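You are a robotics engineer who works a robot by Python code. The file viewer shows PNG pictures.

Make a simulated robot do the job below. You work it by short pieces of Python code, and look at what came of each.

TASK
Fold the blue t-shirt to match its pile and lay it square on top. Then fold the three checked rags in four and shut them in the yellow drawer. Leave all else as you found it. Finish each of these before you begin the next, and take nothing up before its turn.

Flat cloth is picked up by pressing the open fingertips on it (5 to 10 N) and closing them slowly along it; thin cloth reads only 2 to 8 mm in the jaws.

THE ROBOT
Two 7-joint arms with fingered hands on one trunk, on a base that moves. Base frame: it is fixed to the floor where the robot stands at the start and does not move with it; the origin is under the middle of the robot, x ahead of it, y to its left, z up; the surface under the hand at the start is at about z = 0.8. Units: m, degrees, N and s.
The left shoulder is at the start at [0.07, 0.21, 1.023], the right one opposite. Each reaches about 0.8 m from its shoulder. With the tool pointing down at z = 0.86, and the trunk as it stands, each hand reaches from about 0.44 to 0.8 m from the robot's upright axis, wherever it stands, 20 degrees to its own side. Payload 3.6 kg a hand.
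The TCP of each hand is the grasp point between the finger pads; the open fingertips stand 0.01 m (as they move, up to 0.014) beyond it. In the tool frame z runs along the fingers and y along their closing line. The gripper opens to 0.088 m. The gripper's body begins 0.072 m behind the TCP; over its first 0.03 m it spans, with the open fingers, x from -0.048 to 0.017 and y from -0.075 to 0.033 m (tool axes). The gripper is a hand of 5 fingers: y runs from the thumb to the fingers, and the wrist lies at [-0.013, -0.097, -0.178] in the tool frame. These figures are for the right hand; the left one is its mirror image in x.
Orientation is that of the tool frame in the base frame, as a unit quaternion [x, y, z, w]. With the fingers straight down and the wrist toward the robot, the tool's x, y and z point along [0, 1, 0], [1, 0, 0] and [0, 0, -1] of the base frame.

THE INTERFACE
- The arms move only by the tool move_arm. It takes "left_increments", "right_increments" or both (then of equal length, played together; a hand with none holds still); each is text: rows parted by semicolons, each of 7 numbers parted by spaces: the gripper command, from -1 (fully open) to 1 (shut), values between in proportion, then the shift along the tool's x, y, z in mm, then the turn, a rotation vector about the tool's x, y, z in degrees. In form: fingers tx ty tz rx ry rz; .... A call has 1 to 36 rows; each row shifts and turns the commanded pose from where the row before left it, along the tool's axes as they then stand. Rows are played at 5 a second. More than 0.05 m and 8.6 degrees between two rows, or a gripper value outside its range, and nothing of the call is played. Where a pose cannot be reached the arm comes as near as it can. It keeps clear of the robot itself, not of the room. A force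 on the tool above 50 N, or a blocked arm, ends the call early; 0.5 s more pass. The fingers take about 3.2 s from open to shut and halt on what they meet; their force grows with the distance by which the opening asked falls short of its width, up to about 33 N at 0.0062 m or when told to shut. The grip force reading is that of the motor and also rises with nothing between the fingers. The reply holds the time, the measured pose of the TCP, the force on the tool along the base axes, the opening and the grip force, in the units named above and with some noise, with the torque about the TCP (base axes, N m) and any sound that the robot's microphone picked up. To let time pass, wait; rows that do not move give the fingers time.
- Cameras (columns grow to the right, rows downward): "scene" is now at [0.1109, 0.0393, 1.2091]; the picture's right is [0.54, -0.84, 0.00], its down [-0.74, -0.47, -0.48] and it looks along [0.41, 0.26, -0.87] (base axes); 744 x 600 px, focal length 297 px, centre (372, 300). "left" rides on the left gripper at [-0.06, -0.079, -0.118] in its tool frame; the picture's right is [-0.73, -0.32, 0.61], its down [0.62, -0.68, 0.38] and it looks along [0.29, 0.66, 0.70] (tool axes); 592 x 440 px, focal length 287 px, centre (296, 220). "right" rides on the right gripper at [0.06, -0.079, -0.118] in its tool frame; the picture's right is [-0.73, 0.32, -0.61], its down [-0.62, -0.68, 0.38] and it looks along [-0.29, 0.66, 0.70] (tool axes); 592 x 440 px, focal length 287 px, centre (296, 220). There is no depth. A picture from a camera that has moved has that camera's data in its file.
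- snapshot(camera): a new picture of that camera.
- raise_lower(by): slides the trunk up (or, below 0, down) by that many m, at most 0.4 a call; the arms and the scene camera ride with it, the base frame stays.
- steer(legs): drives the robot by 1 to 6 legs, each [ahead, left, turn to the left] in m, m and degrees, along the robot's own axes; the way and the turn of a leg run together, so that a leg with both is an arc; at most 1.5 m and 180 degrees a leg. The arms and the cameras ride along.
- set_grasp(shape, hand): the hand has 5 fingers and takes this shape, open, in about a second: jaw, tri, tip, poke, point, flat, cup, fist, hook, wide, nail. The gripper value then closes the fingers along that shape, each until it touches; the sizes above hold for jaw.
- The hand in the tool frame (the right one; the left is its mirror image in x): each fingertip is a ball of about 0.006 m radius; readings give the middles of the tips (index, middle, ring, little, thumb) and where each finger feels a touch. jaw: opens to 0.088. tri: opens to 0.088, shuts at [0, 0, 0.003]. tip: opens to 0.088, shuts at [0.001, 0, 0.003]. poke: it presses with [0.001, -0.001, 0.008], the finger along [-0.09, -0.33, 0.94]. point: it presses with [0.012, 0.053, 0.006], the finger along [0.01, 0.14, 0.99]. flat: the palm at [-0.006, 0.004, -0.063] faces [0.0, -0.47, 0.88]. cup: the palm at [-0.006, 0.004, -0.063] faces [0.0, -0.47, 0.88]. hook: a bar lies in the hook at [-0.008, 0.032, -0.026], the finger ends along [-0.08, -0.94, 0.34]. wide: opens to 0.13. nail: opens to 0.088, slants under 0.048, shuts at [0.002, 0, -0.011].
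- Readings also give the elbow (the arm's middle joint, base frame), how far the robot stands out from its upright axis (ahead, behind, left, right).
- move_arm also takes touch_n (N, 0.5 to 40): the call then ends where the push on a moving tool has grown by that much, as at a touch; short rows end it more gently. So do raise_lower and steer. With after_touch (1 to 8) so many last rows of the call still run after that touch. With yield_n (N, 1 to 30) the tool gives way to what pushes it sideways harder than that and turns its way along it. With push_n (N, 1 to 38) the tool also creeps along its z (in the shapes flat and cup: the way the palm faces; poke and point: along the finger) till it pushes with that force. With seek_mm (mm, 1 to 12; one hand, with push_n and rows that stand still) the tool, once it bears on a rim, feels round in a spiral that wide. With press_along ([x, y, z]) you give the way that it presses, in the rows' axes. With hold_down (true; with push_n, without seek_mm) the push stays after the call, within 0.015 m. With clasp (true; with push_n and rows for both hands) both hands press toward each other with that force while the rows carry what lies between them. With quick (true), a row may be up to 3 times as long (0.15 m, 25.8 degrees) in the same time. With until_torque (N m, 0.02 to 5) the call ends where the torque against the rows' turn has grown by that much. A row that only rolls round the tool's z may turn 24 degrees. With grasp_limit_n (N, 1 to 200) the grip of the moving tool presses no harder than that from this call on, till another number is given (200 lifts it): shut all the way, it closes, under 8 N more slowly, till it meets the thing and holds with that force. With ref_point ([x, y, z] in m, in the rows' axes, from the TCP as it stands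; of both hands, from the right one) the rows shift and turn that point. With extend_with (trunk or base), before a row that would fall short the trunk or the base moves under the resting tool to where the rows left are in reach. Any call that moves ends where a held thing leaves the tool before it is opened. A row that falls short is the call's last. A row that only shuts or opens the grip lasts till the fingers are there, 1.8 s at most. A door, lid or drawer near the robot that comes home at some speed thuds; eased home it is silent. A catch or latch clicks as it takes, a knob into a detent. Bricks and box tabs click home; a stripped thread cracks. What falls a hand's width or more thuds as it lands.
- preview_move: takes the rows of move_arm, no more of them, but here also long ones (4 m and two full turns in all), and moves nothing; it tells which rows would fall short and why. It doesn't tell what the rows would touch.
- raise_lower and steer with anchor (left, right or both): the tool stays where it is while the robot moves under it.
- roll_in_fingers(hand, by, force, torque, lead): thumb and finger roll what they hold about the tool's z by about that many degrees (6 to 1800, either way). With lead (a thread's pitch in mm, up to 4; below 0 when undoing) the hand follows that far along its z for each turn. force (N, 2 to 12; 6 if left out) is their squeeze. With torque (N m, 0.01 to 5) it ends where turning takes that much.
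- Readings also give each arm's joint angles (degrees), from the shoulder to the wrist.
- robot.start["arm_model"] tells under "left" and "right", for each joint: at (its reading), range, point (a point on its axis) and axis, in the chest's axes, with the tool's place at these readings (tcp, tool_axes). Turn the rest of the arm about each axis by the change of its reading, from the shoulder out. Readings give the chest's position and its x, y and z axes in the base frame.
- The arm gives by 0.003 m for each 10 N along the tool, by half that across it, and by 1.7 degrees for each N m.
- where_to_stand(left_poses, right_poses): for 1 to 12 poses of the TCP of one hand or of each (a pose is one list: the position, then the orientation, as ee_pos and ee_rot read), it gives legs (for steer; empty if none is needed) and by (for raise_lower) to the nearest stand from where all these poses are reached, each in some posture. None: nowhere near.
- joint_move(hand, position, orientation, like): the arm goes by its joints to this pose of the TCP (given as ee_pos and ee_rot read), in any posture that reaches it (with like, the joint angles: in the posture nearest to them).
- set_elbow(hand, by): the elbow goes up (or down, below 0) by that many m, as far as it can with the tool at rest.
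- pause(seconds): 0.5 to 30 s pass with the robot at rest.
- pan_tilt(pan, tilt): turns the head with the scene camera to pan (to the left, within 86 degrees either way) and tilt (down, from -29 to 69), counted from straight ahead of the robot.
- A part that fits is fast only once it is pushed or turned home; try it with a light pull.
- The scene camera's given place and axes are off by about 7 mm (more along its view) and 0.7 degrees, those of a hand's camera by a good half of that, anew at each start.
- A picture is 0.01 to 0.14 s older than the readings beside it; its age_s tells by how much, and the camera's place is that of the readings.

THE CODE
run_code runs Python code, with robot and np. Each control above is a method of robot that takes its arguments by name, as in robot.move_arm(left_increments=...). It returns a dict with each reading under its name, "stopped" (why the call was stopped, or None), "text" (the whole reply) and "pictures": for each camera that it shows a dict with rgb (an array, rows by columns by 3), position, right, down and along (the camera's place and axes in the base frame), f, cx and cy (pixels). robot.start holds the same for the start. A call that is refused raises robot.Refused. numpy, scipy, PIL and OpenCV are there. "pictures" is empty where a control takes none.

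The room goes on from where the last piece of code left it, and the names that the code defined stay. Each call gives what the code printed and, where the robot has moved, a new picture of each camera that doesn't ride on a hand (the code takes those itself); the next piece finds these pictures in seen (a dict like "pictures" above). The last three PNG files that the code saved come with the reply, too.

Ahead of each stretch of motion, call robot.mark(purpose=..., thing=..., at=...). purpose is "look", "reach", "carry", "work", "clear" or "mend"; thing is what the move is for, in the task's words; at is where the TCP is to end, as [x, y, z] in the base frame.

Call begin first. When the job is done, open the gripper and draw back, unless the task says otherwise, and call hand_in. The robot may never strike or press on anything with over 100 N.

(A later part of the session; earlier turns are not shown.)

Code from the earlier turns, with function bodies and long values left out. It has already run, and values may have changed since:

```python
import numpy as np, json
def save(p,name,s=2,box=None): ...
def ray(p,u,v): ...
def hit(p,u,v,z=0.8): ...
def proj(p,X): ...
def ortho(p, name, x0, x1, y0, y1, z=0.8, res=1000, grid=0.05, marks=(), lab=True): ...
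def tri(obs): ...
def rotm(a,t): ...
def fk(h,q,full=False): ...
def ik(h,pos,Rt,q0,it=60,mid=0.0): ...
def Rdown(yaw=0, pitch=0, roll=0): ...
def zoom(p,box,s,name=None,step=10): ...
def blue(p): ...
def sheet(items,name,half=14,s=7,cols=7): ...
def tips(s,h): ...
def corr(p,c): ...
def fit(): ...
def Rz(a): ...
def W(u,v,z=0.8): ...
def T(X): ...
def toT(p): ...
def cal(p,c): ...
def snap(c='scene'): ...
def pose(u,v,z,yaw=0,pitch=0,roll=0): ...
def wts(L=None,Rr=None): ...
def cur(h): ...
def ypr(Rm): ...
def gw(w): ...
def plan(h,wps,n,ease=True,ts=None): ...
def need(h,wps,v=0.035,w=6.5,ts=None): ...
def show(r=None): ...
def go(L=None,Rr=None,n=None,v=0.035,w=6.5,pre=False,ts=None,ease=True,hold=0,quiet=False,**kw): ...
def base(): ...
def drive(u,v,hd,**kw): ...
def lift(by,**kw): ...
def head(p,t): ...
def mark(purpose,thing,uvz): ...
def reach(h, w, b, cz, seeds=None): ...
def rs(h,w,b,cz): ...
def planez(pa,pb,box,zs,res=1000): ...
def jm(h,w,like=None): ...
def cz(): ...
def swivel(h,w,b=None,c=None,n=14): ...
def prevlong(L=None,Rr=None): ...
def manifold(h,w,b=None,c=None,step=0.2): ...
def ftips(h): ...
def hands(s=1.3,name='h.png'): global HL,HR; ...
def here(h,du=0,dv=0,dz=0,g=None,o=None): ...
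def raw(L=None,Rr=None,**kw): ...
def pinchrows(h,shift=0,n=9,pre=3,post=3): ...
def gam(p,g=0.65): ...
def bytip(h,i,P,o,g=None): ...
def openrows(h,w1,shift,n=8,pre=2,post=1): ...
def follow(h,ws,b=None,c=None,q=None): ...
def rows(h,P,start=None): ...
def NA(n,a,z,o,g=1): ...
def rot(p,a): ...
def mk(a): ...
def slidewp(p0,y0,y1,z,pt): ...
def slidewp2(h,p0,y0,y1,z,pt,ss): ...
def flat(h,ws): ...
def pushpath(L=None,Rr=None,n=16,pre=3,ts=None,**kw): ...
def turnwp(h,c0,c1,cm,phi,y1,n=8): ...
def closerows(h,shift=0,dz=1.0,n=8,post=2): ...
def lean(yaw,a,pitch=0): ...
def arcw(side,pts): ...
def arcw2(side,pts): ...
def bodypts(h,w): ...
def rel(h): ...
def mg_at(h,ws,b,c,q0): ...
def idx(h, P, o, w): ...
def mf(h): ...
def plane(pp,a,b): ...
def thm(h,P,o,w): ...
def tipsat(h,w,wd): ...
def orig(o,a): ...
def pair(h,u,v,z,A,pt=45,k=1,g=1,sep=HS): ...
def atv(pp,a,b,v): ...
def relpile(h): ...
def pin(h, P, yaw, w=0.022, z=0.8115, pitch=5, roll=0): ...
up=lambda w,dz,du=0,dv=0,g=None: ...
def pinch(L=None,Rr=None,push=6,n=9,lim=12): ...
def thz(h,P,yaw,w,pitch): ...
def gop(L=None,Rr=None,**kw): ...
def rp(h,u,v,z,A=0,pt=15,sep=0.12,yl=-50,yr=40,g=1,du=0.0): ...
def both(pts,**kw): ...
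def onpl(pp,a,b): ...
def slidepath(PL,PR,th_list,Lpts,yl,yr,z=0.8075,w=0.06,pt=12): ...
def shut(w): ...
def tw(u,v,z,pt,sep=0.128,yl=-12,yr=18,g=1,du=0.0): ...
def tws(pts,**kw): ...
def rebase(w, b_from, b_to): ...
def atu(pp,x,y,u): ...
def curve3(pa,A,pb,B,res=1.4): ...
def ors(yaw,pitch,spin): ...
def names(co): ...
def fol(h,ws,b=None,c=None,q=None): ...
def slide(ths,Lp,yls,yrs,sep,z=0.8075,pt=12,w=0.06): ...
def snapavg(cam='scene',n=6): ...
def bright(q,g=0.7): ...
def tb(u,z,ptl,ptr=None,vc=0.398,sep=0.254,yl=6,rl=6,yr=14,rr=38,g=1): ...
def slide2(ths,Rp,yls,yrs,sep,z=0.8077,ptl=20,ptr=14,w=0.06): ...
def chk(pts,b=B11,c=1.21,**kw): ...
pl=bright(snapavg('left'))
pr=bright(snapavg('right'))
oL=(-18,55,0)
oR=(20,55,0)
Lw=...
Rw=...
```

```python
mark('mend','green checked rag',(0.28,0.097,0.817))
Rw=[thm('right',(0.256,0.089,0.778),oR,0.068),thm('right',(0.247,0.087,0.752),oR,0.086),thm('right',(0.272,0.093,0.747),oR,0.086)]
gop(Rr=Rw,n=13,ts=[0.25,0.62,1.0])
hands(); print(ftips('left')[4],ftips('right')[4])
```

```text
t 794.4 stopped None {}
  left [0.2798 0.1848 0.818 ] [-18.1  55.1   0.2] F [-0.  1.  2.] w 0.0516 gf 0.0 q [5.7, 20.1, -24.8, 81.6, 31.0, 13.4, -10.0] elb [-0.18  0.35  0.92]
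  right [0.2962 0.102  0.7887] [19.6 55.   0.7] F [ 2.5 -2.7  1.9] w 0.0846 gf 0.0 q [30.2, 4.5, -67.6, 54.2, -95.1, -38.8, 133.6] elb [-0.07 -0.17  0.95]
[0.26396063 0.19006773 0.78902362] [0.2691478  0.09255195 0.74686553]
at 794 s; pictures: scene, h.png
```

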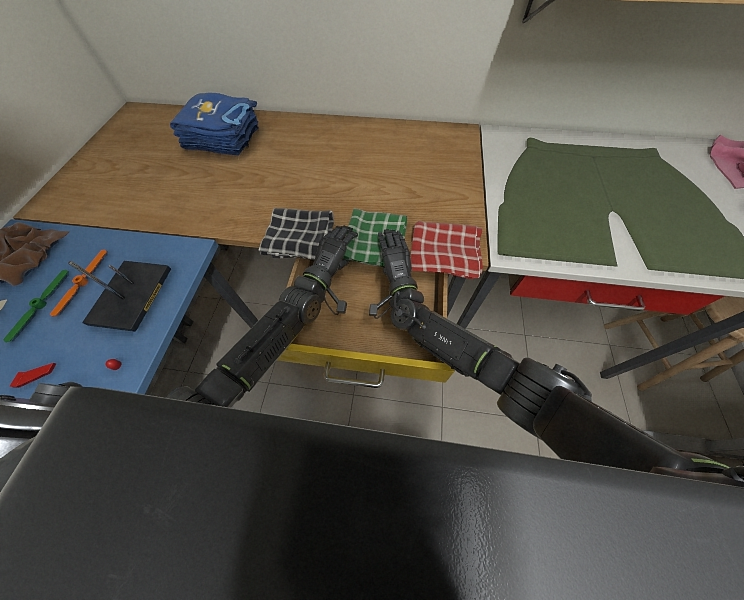

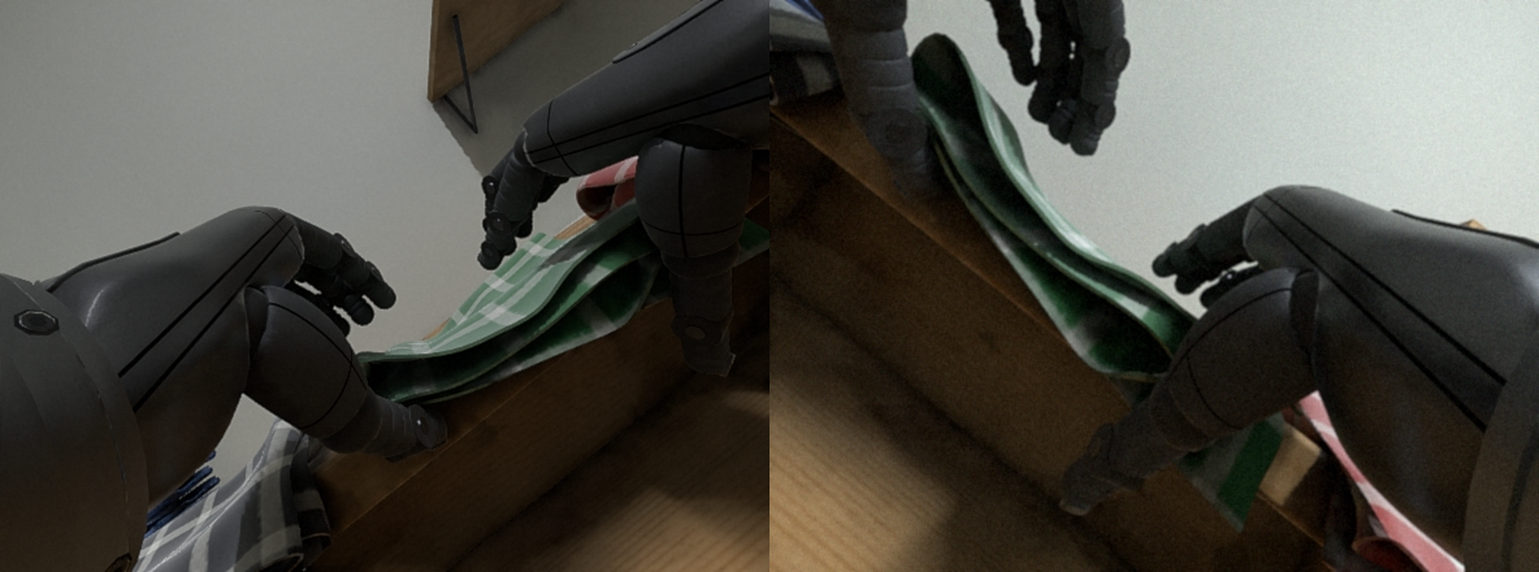

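```python
oR=(20,62,0)
Rw=[thm('right',(0.269,0.093,0.756),oR,0.054)]
fol('right',Rw); print(bodypts('right',Rw[0]))
gop(Rr=Rw,n=7,hold=1)
pl=bright(snapavg('left')); pr=bright(snapavg('right'))
zoom(pl,(380,130,592,330),5,'zl.png'); zoom(pr,(170,200,400,430),5,'zr.png'); print(ftips('right').round(3))
```

```text
right [0.281, 0.097, 0.787, 20.0, 62.0, 0.0] [ 33   4 -80  47 -96 -52 144] err 0.000 mg 26 elb [-0.06 -0.16  0.96] wr [0.1  0.02 0.78]
{'cam': [0.128, 0.105, 0.772], 'wrist': [0.095, 0.016, 0.785], 'b0': [0.194, 0.015, 0.76], 'b1': [0.242, 0.032, 0.856], 'b2': [0.172, 0.076, 0.76], 'b3': [0.219, 0.093, 0.856], 'thumb_open': [0.269, 0.093, 0.76], 'index': [0.291, 0.106, 0.803], 'little': [0.292, 0.063, 0.81]}
t 796.3 stopped None {}
  left [0.2796 0.1847 0.8181] [-18.1  55.1   0.2] F [-0.1  1.2  2. ] w 0.0516 gf 0.0 q [5.7, 20.1, -24.9, 81.5, 31.0, 13.4, -10.0] elb [-0.18  0.35  0.92]
  right [0.2811 0.0974 0.7873] [20.7 62.1 -0.8] F [ 3.2 -2.5  1.2] w 0.051 gf 0.0 q [29.8, 4.0, -72.3, 49.7, -103.0, -48.7, 142.8] elb [-0.07 -0.16  0.95]
[[0.296 0.108 0.814]
 [0.301 0.096 0.817]
 [0.304 0.081 0.818]
 [0.3   0.066 0.824]
 [0.271 0.093 0.759]]
at 796 s; pictures: scene, zl.png, zr.png
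```

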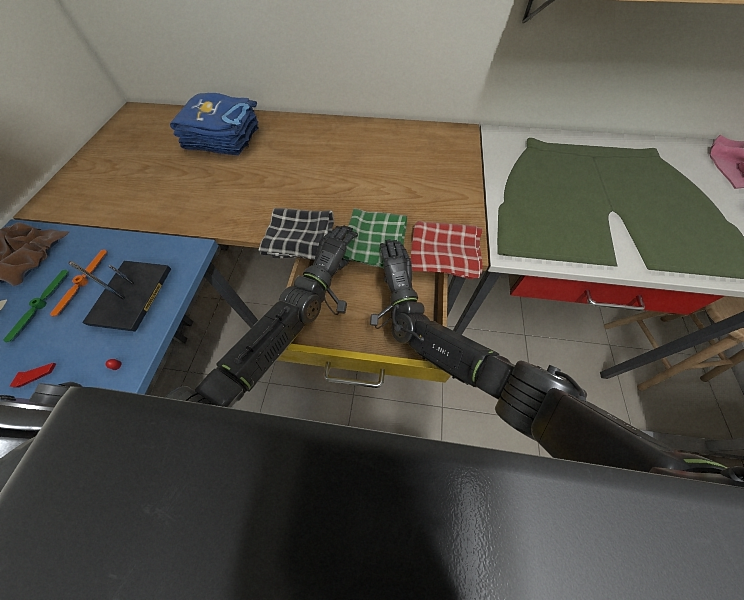

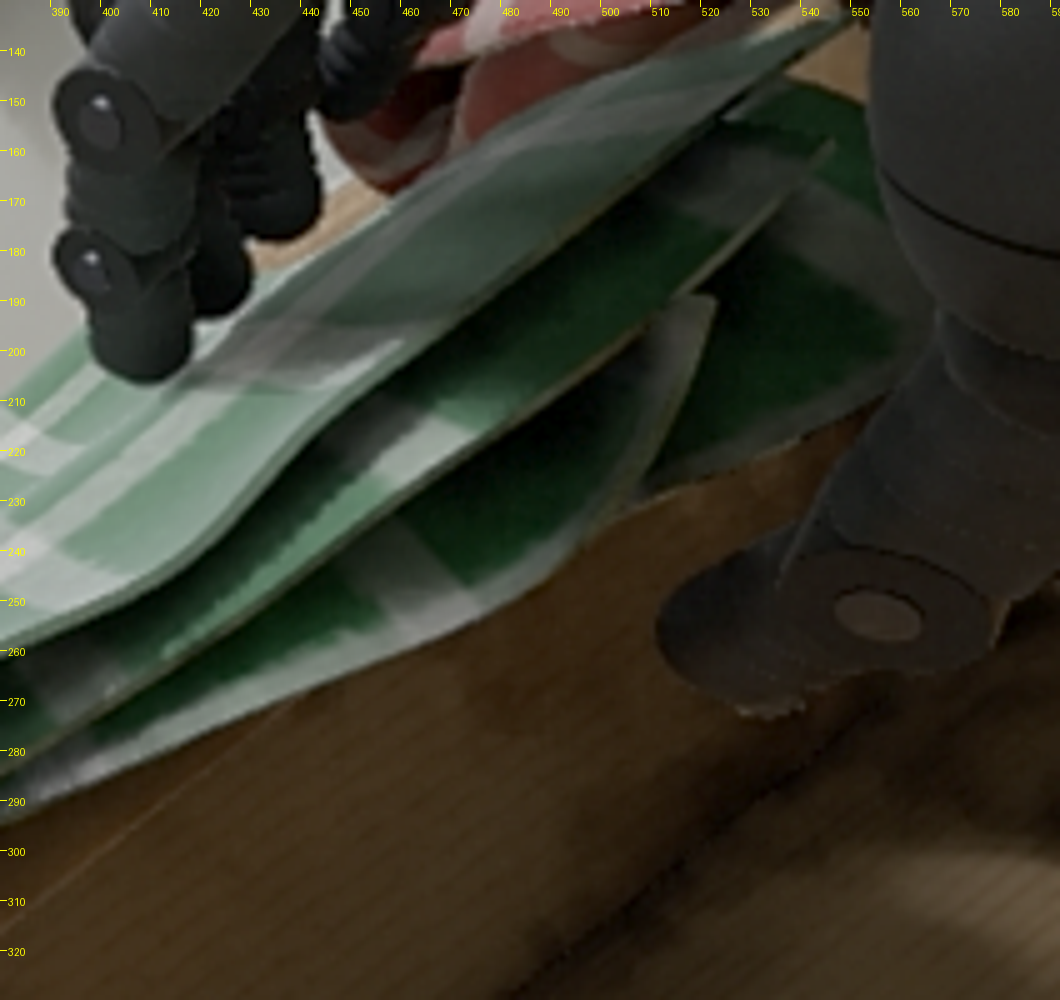

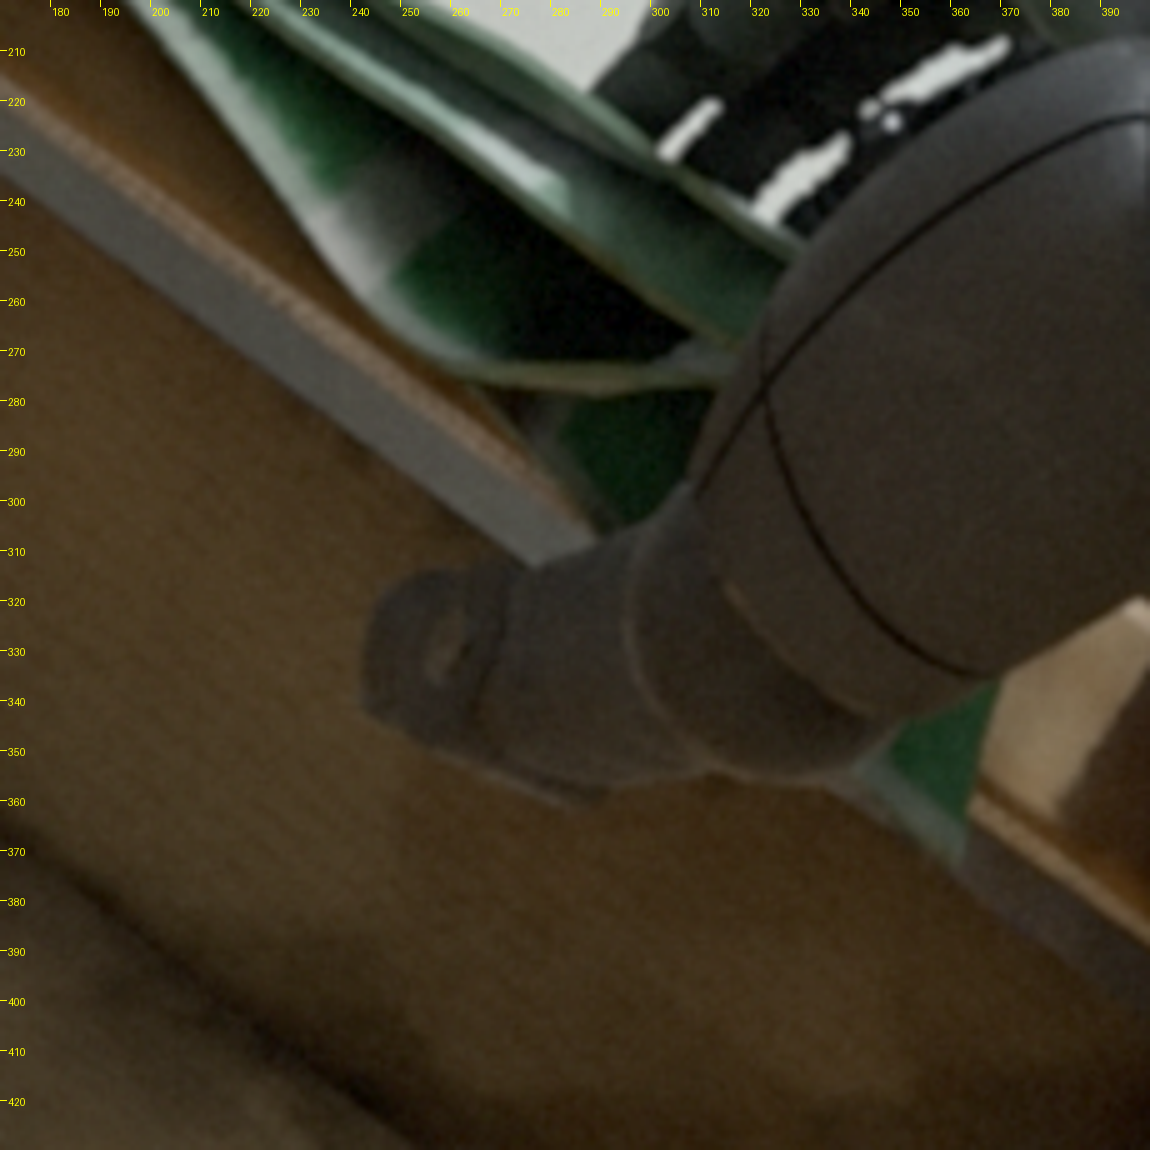

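```python
def edge_tri(A_,B_):
    # A_: points on the edge in left picture, B_: polyline in right picture
    out=[]
    Bd=np.vstack([np.linspace(B_[i],B_[i+1],25) for i in range(len(B_)-1)])
    for a in A_:
        best=min(((np.linalg.norm(np.concatenate(rs)),X) for X,rs in (tri([(pl,*a),(pr,*b)]) for b in Bd)),key=lambda t:t[0])
        out.append(best)
    return out
print('stripe',tri([(pl,468,255),(pr,237,252)]))
print('split',tri([(pl,497,238),(pr,262,276)]))
for v in (0.10,0.093,0.085):
    # intersect left-camera rays along the bottom edge with planes of constant u
    pass
for q in [(497,238),(520,226),(545,215)]:
    print(q,[np.round(atu(pl,*q,u),3).tolist() for u in (0.255,0.262,0.269)],[np.round(proj(pr,atu(pl,*q,u))[0]).tolist() for u in (0.255,0.262,0.269)])
print('slab lower edge',[np.round(atu(pr,*q,0.274),3).tolist() for q in [(175,218),(280,297),(366,361)]],[np.round(atu(pl,*q,0.274),3).tolist() for q in [(380,310),(437,272)]])
```

```text
stripe (array([0.25943996, 0.1192413 , 0.77780863]), [array([0.6, 3.7]), array([ 3.7, -1.3])])
split (array([0.25960947, 0.10406927, 0.77587604]), [array([0.6, 3.7]), array([ 3.7, -1.4])])
(497, 238) [[0.255, 0.105, 0.779], [0.262, 0.102, 0.777], [0.269, 0.098, 0.774]] [[267.0, 267.0], [270.0, 276.0], [273.0, 285.0]]
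(520, 226) [[0.255, 0.094, 0.777], [0.262, 0.09, 0.775], [0.269, 0.086, 0.772]] [[286.0, 286.0], [289.0, 296.0], [292.0, 305.0]]
(545, 215) [[0.255, 0.083, 0.774], [0.262, 0.078, 0.772], [0.269, 0.073, 0.769]] [[304.0, 308.0], [307.0, 318.0], [310.0, 327.0]]
slab lower edge [[0.274, 0.157, 0.773], [0.274, 0.092, 0.772], [0.274, 0.042, 0.772]] [[0.274, 0.165, 0.78], [0.274, 0.13, 0.778]]
at 796 s; pictures: none, as the robot has not moved
```

```python
oR=(20,63,0)
Rw=[thm('right',(0.2675,0.099,0.765),oR,0.046),thm('right',(0.2615,0.099,0.776),oR,0.042),thm('right',(0.259,0.097,0.786),oR,0.038),thm('right',(0.2645,0.093,0.791),oR,0.036)]
gop(Rr=Rw,n=13,ts=[0.25,0.52,0.76,1.0],ease=False)
pl=bright(snapavg('left')); pr=bright(snapavg('right'))
zoom(pl,(260,100,592,360),3.5,'zl.png'); zoom(pr,(30,80,400,430),3,'zr.png'); print(ftips('right').round(3))
```

```text
t 799.5 stopped None {}
  left [0.2796 0.1846 0.8181] [-18.1  55.1   0.2] F [0.1 1.1 2. ] w 0.0516 gf 0.0 q [5.7, 20.1, -24.9, 81.5, 31.0, 13.4, -10.0] elb [-0.18  0.35  0.92]
  right [0.2725 0.0958 0.8135] [19.4 63.1  0.9] F [ 2.7 -2.5  1.7] w 0.0363 gf 0.1 q [27.7, 8.2, -69.7, 61.0, -99.9, -46.7, 135.6] elb [-0.08 -0.19  0.94]
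[[0.284 0.105 0.834]
 [0.289 0.092 0.835]
 [0.291 0.078 0.836]
 [0.288 0.062 0.841]
 [0.264 0.093 0.789]]
at 800 s; pictures: scene, zl.png, zr.png
```

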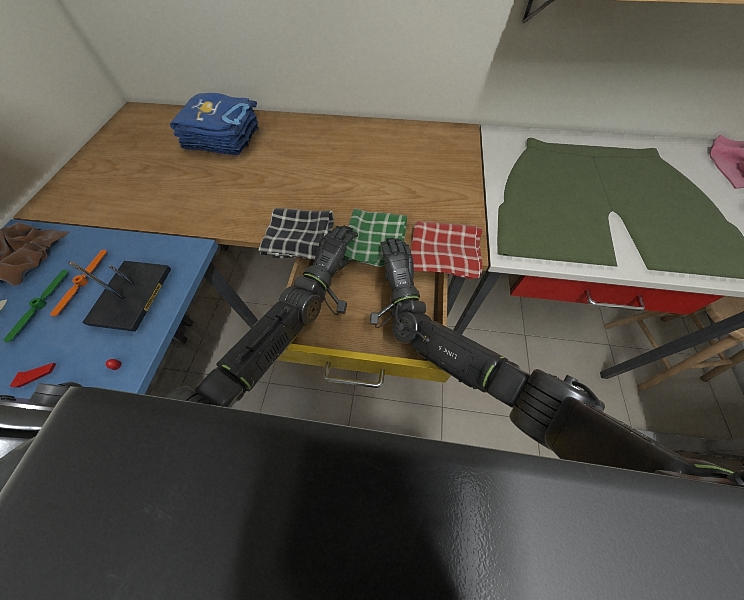

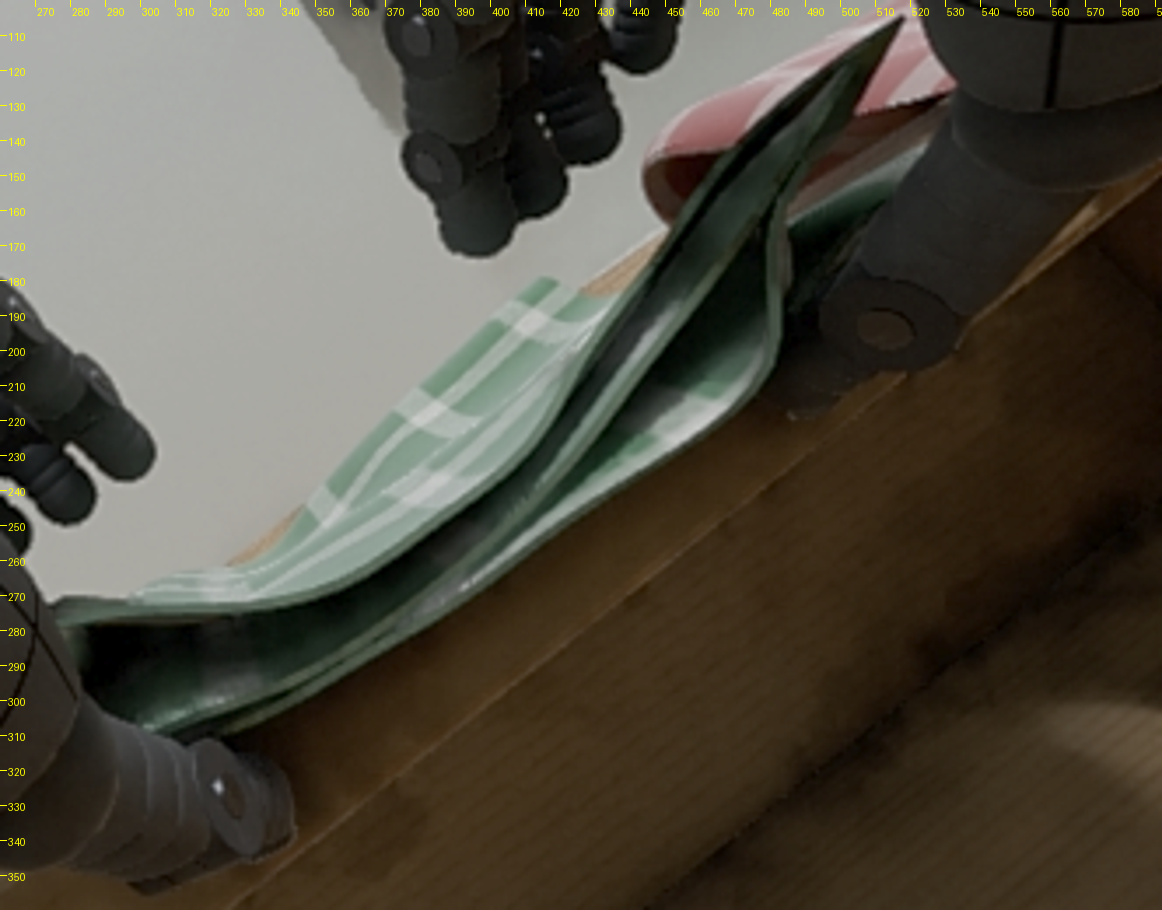

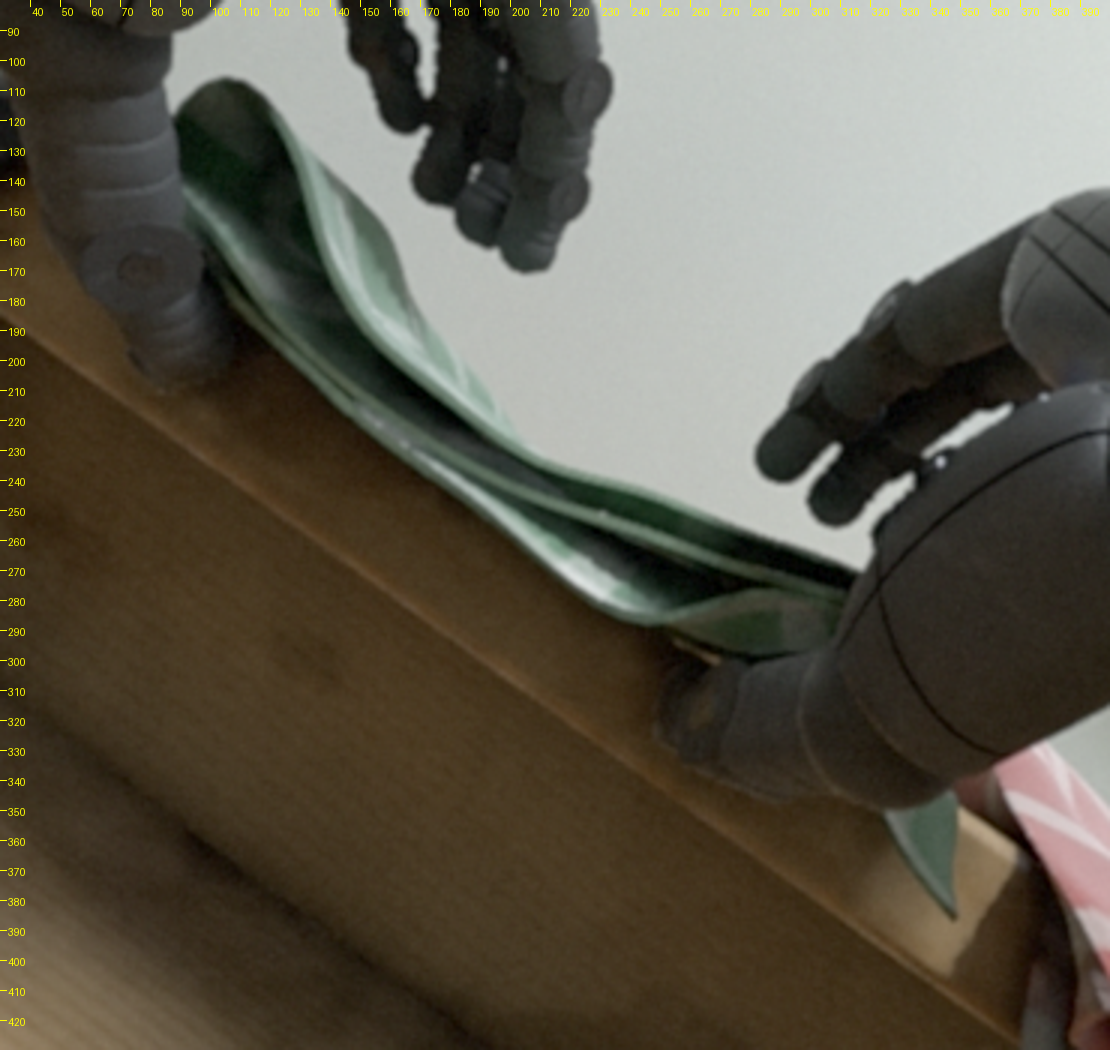

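```python
mark('reach','green checked rag',(0.266,0.19,0.807))
oL=(-18,59,0); oR=(20,61,0)
Lw=[thm('left',(0.265,0.19,0.796),oL,0.026),shut(thm('left',(0.265,0.19,0.800),oL,0.003))]
Rw=[thm('right',(0.2655,0.093,0.796),oR,0.02),shut(thm('right',(0.2655,0.093,0.800),oR,0.003))]
gop(L=Lw,Rr=Rw,n=10,ts=[0.5,1.0],hold=2,ease=False,grasp_limit_n=16)
pl=bright(snapavg('left')); pr=bright(snapavg('right'))
zoom(pl,(260,60,592,360),3.3,'zl.png'); zoom(pr,(30,80,400,430),3,'zr.png')
```

```text
t 802.5 stopped None {}
  left [0.2665 0.1893 0.8093] [-17.8  58.9  -0.2] F [-0.   1.   4.9] w 0.0 gf 15.6 q [4.9, 21.4, -27.2, 78.5, 30.3, 22.0, -7.9] elb [-0.18  0.35  0.92]
  right [0.2669 0.093  0.8099] [20.3 61.3 -0.7] F [ 3.7 -3.1  4.7] w 0.0 gf 16.5 q [26.4, 9.0, -68.7, 63.5, -98.0, -45.1, 131.9] elb [-0.09 -0.19  0.94]
at 803 s; pictures: scene, zl.png, zr.png
```

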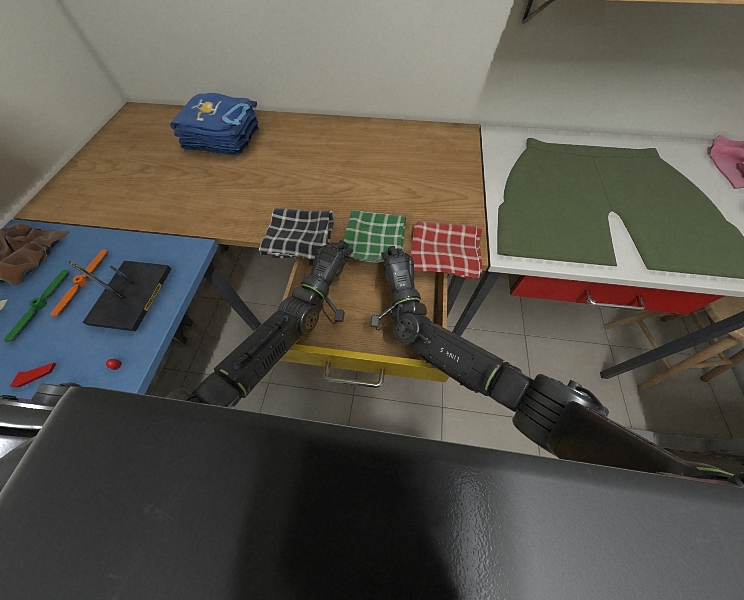

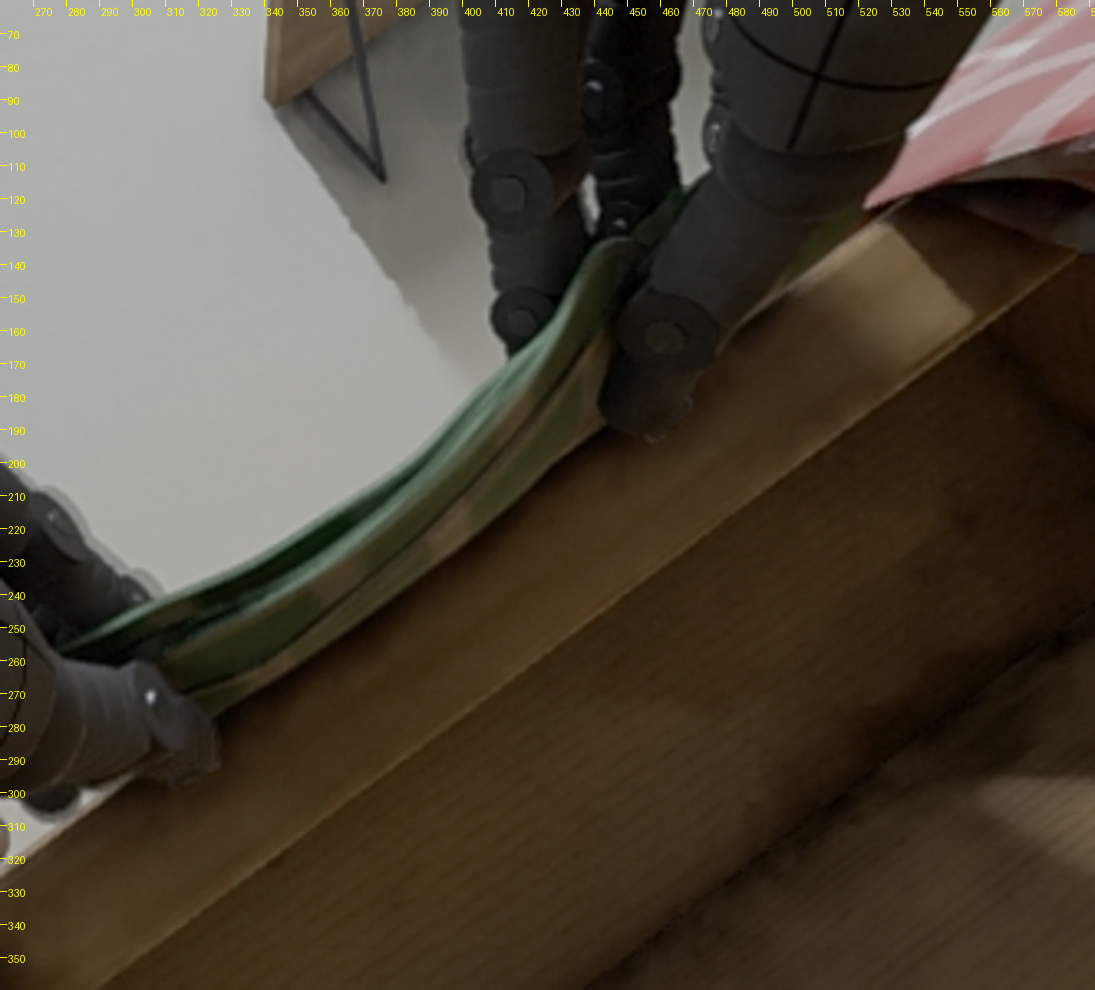

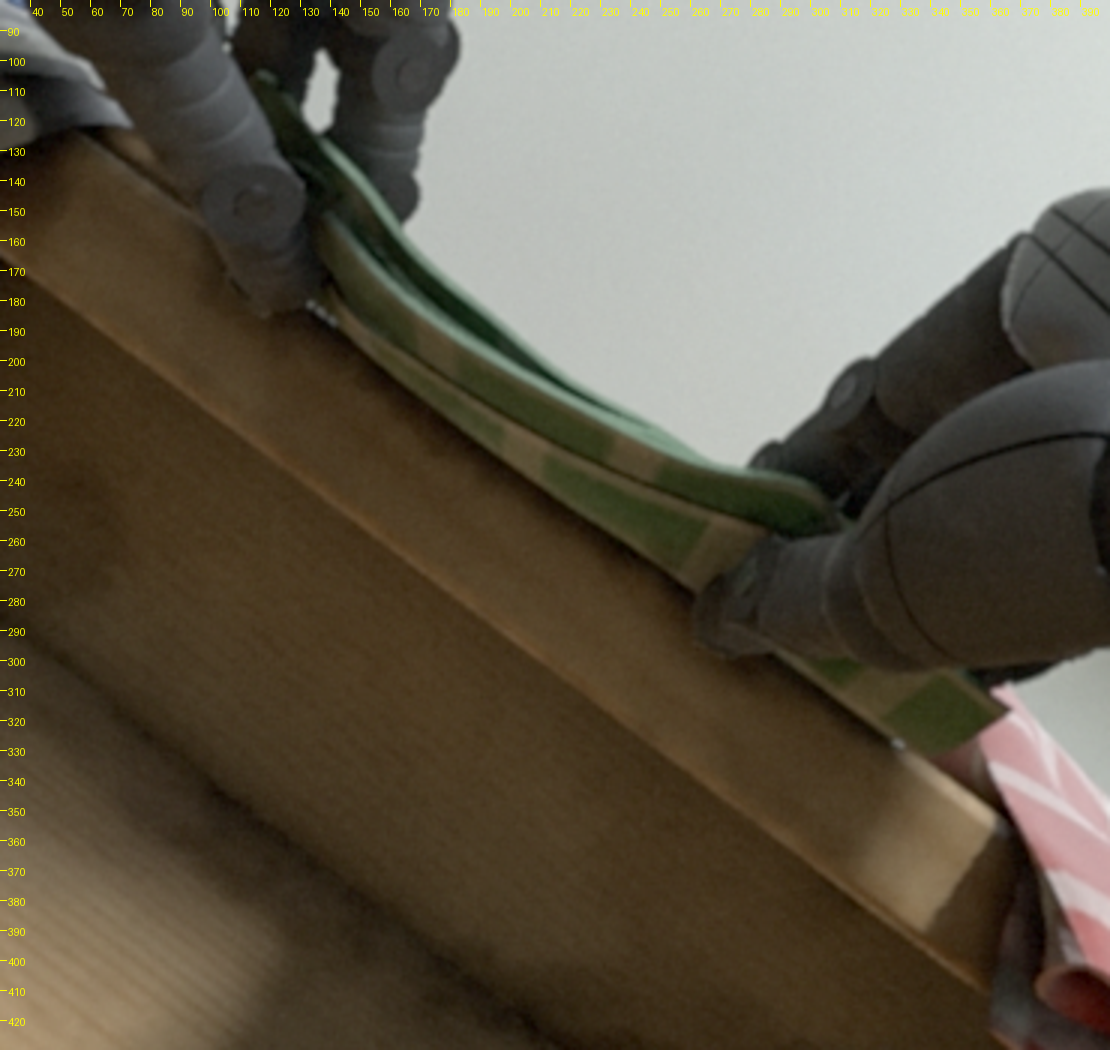

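```python
kw=dict(sep=0.097,yl=-20,yr=21); VC=0.141
Ls,Rs=tws([(0.245,VC,0.818,55),(0.20,VC,0.818,45),(0.15,VC,0.80,33),(0.125,VC,0.77,24),(0.122,VC,0.735,17)],**kw)
fol('left',Ls); fol('right',Rs)
print(bodypts('left',Ls[-1]))
mark('carry','green checked rag',(0.235,0.19,0.705))
gop(L=Ls,Rr=Rs,v=0.014,w=4,hold=2)
p=snapavg('scene'); pb=bright(p); zoom(pb,(270,220,470,390),5,'z.png'); hands()
```

```text
left [0.245, 0.19, 0.818, -20.0, 55.0, 0.0] [  1  24 -26  87  33  14  -9] err 0.000 mg 47 elb [-0.2   0.37  0.93] wr [0.06 0.27 0.84] pin 0.39
   left [0.2, 0.19, 0.818, -20.0, 45.0, 0.0] [ -9  21 -16 101  32  -4 -15] err 0.000 mg 42 elb [-0.25  0.35  0.92] wr [0.02 0.27 0.88] pin 0.41
   left [0.15, 0.19, 0.8, -20.0, 33.0, 0.0] [-17  17 -11 111  24 -21 -12] err 0.000 mg 32 elb [-0.3   0.34  0.92] wr [-0.01  0.26  0.9 ] pin 0.43
   left [0.125, 0.19, 0.77, -20.0, 24.0, 0.0] [-18  18 -13 112  16 -28  -4] err 0.000 mg 32 elb [-0.3   0.34  0.93] wr [-0.02  0.26  0.89] pin 0.43
   left [0.122, 0.19, 0.735, -20.0, 17.0, 0.0] [-15  20 -17 107  12 -32   3] err 0.000 mg 37 elb [-0.28  0.35  0.92] wr [-0.01  0.25  0.88] pin 0.43
right [0.245, 0.092, 0.818, 21.0, 55.0, 0.0] [ 23  13 -65  76 -85 -38 116] err 0.000 mg 35 elb [-0.11 -0.21  0.94] wr [0.06 0.01 0.84]
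   right [0.2, 0.092, 0.818, 21.0, 45.0, 0.0] [ 14  14 -58  91 -62 -35  85] err 0.000 mg 37 elb [-0.15 -0.22  0.92] wr [0.02 0.01 0.88]
   right [0.15, 0.092, 0.8, 21.0, 33.0, 0.0] [  9  15 -58 100 -42 -43  64] err 0.000 mg 38 elb [-0.17 -0.23  0.92] wr [-0.01  0.02  0.9 ]
   right [0.125, 0.092, 0.77, 21.0, 24.0, 0.0] [  7  14 -58 100 -33 -47  56] err 0.000 mg 33 elb [-0.18 -0.22  0.91] wr [-0.02  0.02  0.89]
   right [0.122, 0.092, 0.735, 21.0, 17.0, 0.0] [  9  12 -58  94 -26 -48  52] err 0.000 mg 33 elb [-0.17 -0.21  0.91] wr [-0.01  0.03  0.88]
{'cam': [-0.002, 0.171, 0.825], 'wrist': [-0.01, 0.251, 0.877], 'b0': [0.048, 0.268, 0.794], 'b1': [0.145, 0.232, 0.826], 'b2': [0.025, 0.207, 0.794], 'b3': [0.122, 0.171, 0.826], 'thumb_open': [0.095, 0.199, 0.725], 'index': [0.139, 0.178, 0.738], 'little': [0.149, 0.218, 0.752]}
t 807.4 stopped None {}
  left [0.1224 0.1888 0.7363] [-20.1  17.2   0. ] F [ 0.  -3.1  0.8] w 0.0 gf 16.0 q [-17.2, 13.1, -10.7, 107.7, 18.0, -34.3, -11.0] elb [-0.29  0.32  0.92]
  right [0.1205 0.0926 0.7363] [20.8 16.5  0.2] F [2.2 1.7 1.2] w 0.0 gf 16.0 q [15.6, 16.2, -67.2, 95.4, -24.5, -52.7, 61.8] elb [-0.14 -0.23  0.92]
at 807 s; pictures: scene, z.png, h.png
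```

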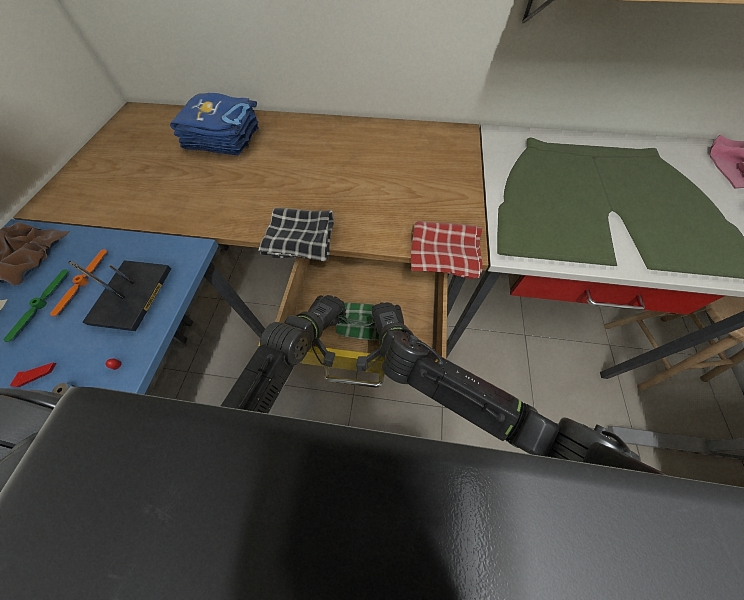

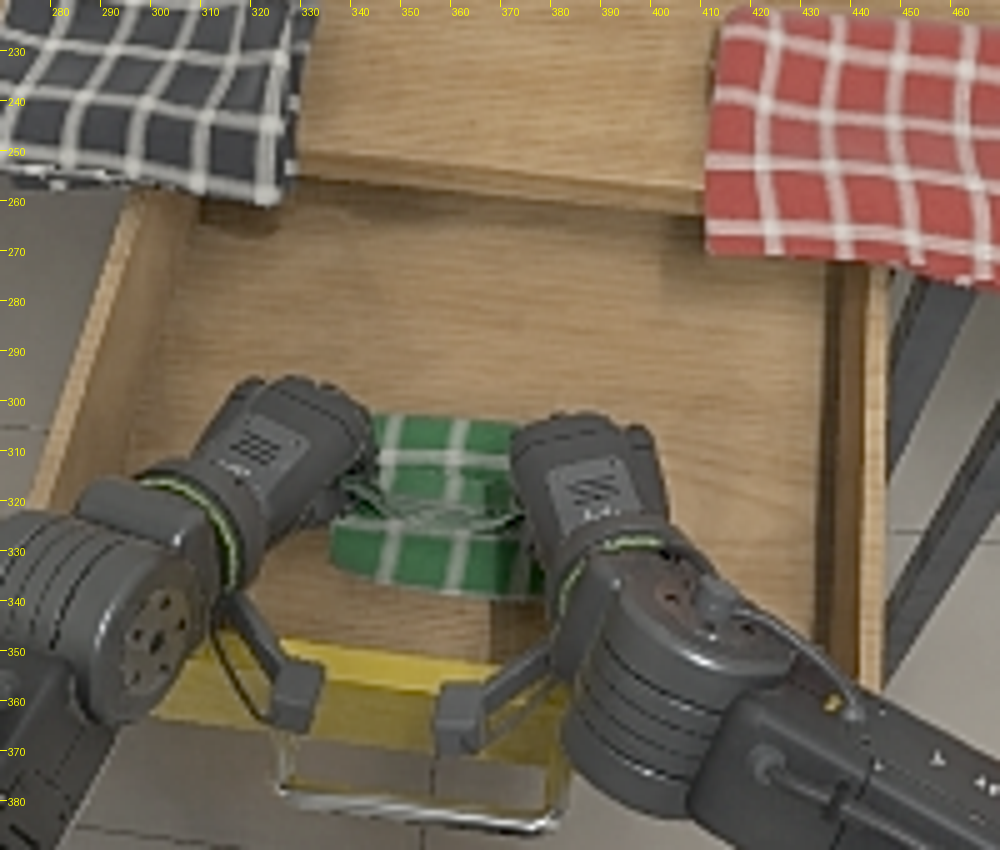

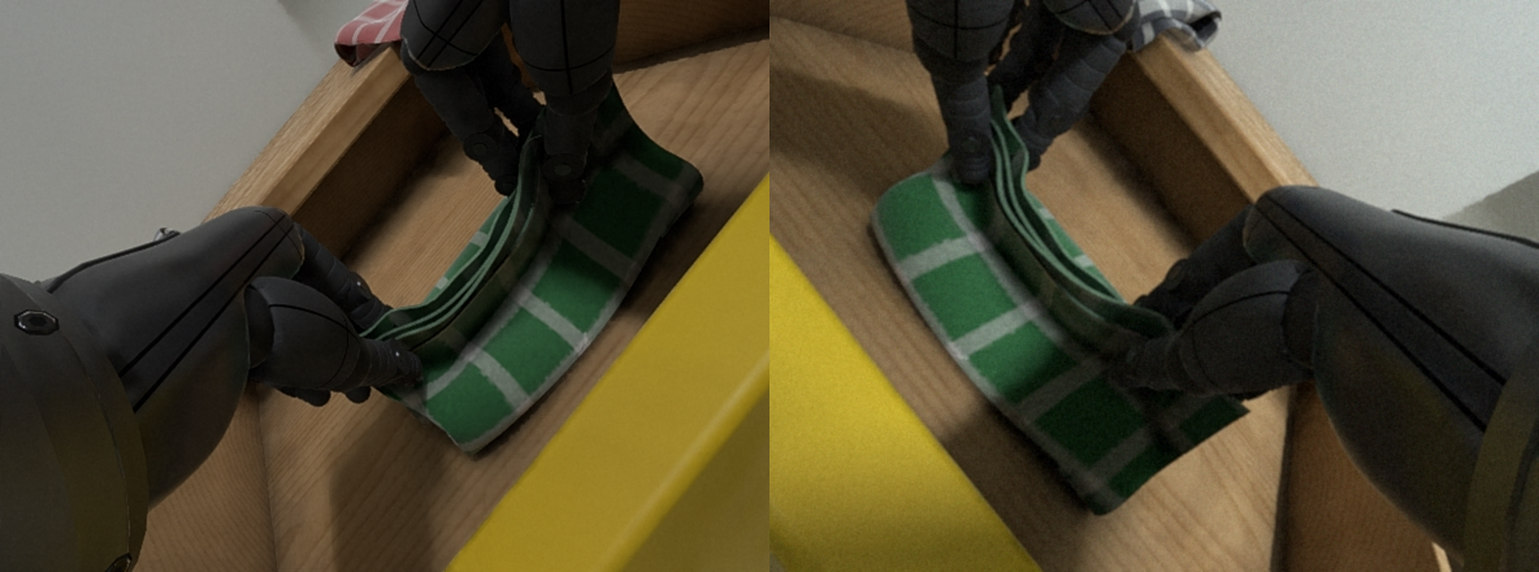

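```python
kw=dict(sep=0.093,yl=-21,yr=22); VC=0.141
mark('mend','green checked rag',(0.114,0.187,0.712))
Ls,Rs=tws([(0.138,VC,0.785,24),(0.19,VC,0.848,36),(0.246,VC,0.856,45)],**kw)
gop(L=Ls,Rr=Rs,v=0.018,w=5,hold=2)
p=snapavg('scene'); pb=bright(p); zoom(pb,(270,200,470,370),5,'z.png'); hands()
```

```text
t 811.3 stopped None {}
  left [0.2462 0.1888 0.8556] [-20.8  44.8  -0.4] F [-0.2  1.2  1.4] w 0.0 gf 16.5 q [-1.6, 21.1, -15.6, 101.6, 31.7, -12.2, -11.9] elb [-0.21  0.35  0.92]
  right [0.2462 0.0948 0.8562] [22.4 45.2 -0.2] F [ 2.5 -2.6  1.5] w 0.0 gf 15.7 q [21.1, 14.5, -57.2, 91.3, -49.0, -33.8, 76.2] elb [-0.11 -0.22  0.94]
at 811 s; pictures: scene, z.png, h.png
```

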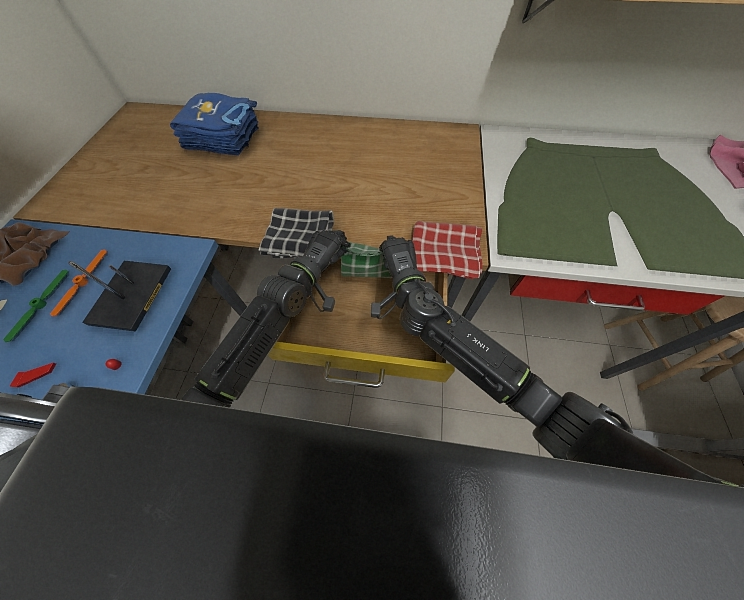

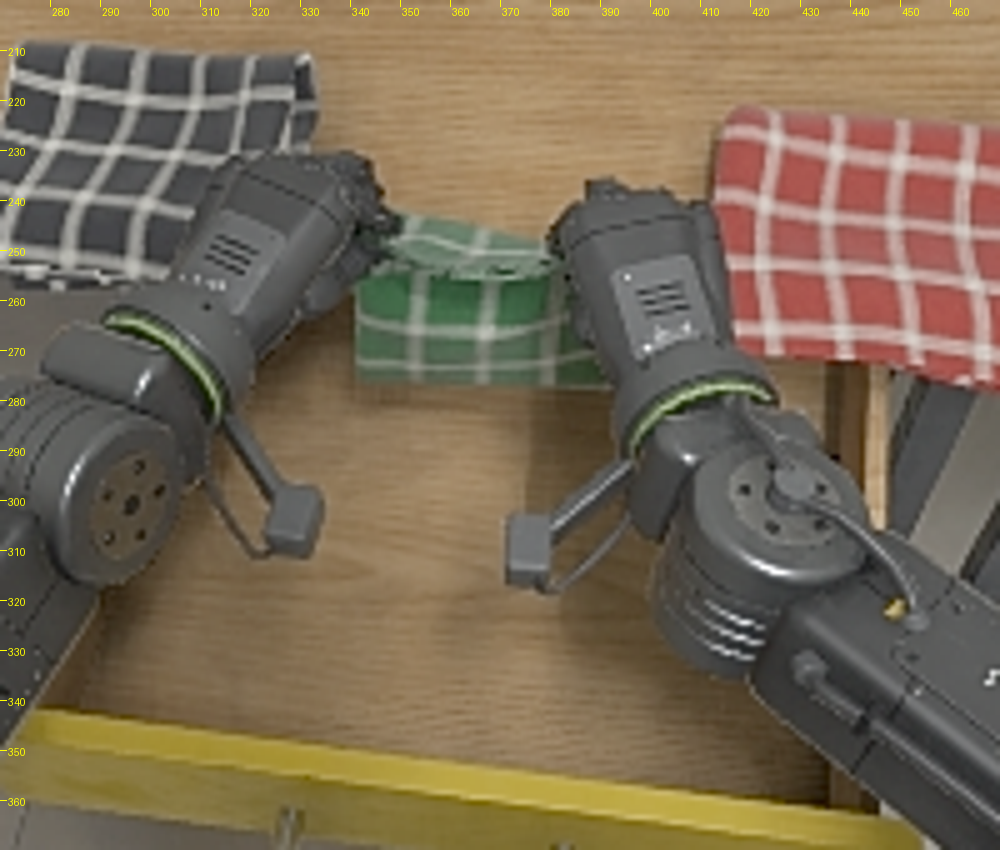

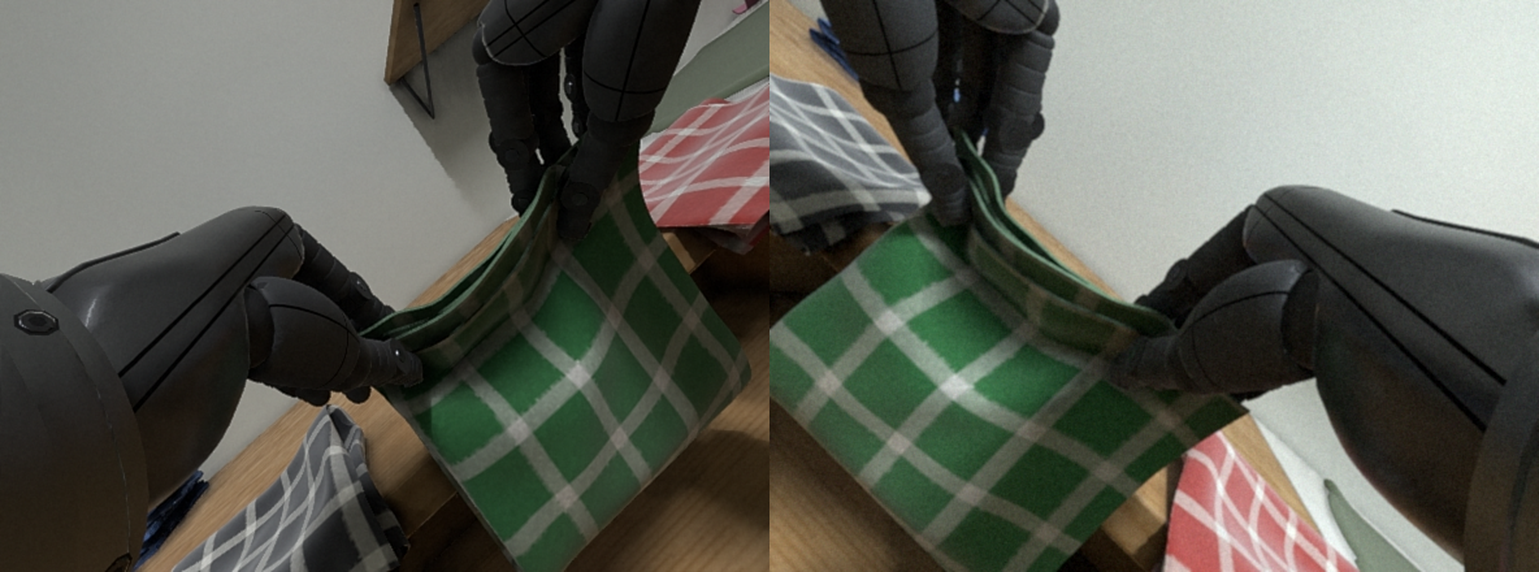

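```python
mark('carry','green checked rag',(0.116,0.187,0.712))
Ls,Rs=tws([(0.245,VC,0.829,45),(0.22,VC,0.808,38),(0.17,VC,0.771,24),(0.138,VC,0.738,14),(0.122,VC,0.712,8)],**kw)
gop(L=Ls,Rr=Rs,v=0.014,w=4,hold=1)
p=snapavg('scene'); pb=bright(p); zoom(pb,(270,220,470,390),5,'z.png'); hands()
```

```text
t 816.2 stopped None {}
  left [0.123  0.1875 0.7112] [-20.9   8.1  -0. ] F [ 0.  -0.9  1.2] w 0.0 gf 16.4 q [-12.2, 12.8, -12.8, 103.0, 15.5, -43.4, -8.5] elb [-0.27  0.31  0.91]
  right [0.122  0.0949 0.7127] [21.7  7.9  0.2] F [ 2.2 -0.3  0.7] w 0.0 gf 16.0 q [19.6, 14.0, -68.2, 89.7, -12.7, -54.4, 56.3] elb [-0.12 -0.22  0.93]
at 816 s; pictures: scene, z.png, h.png
```

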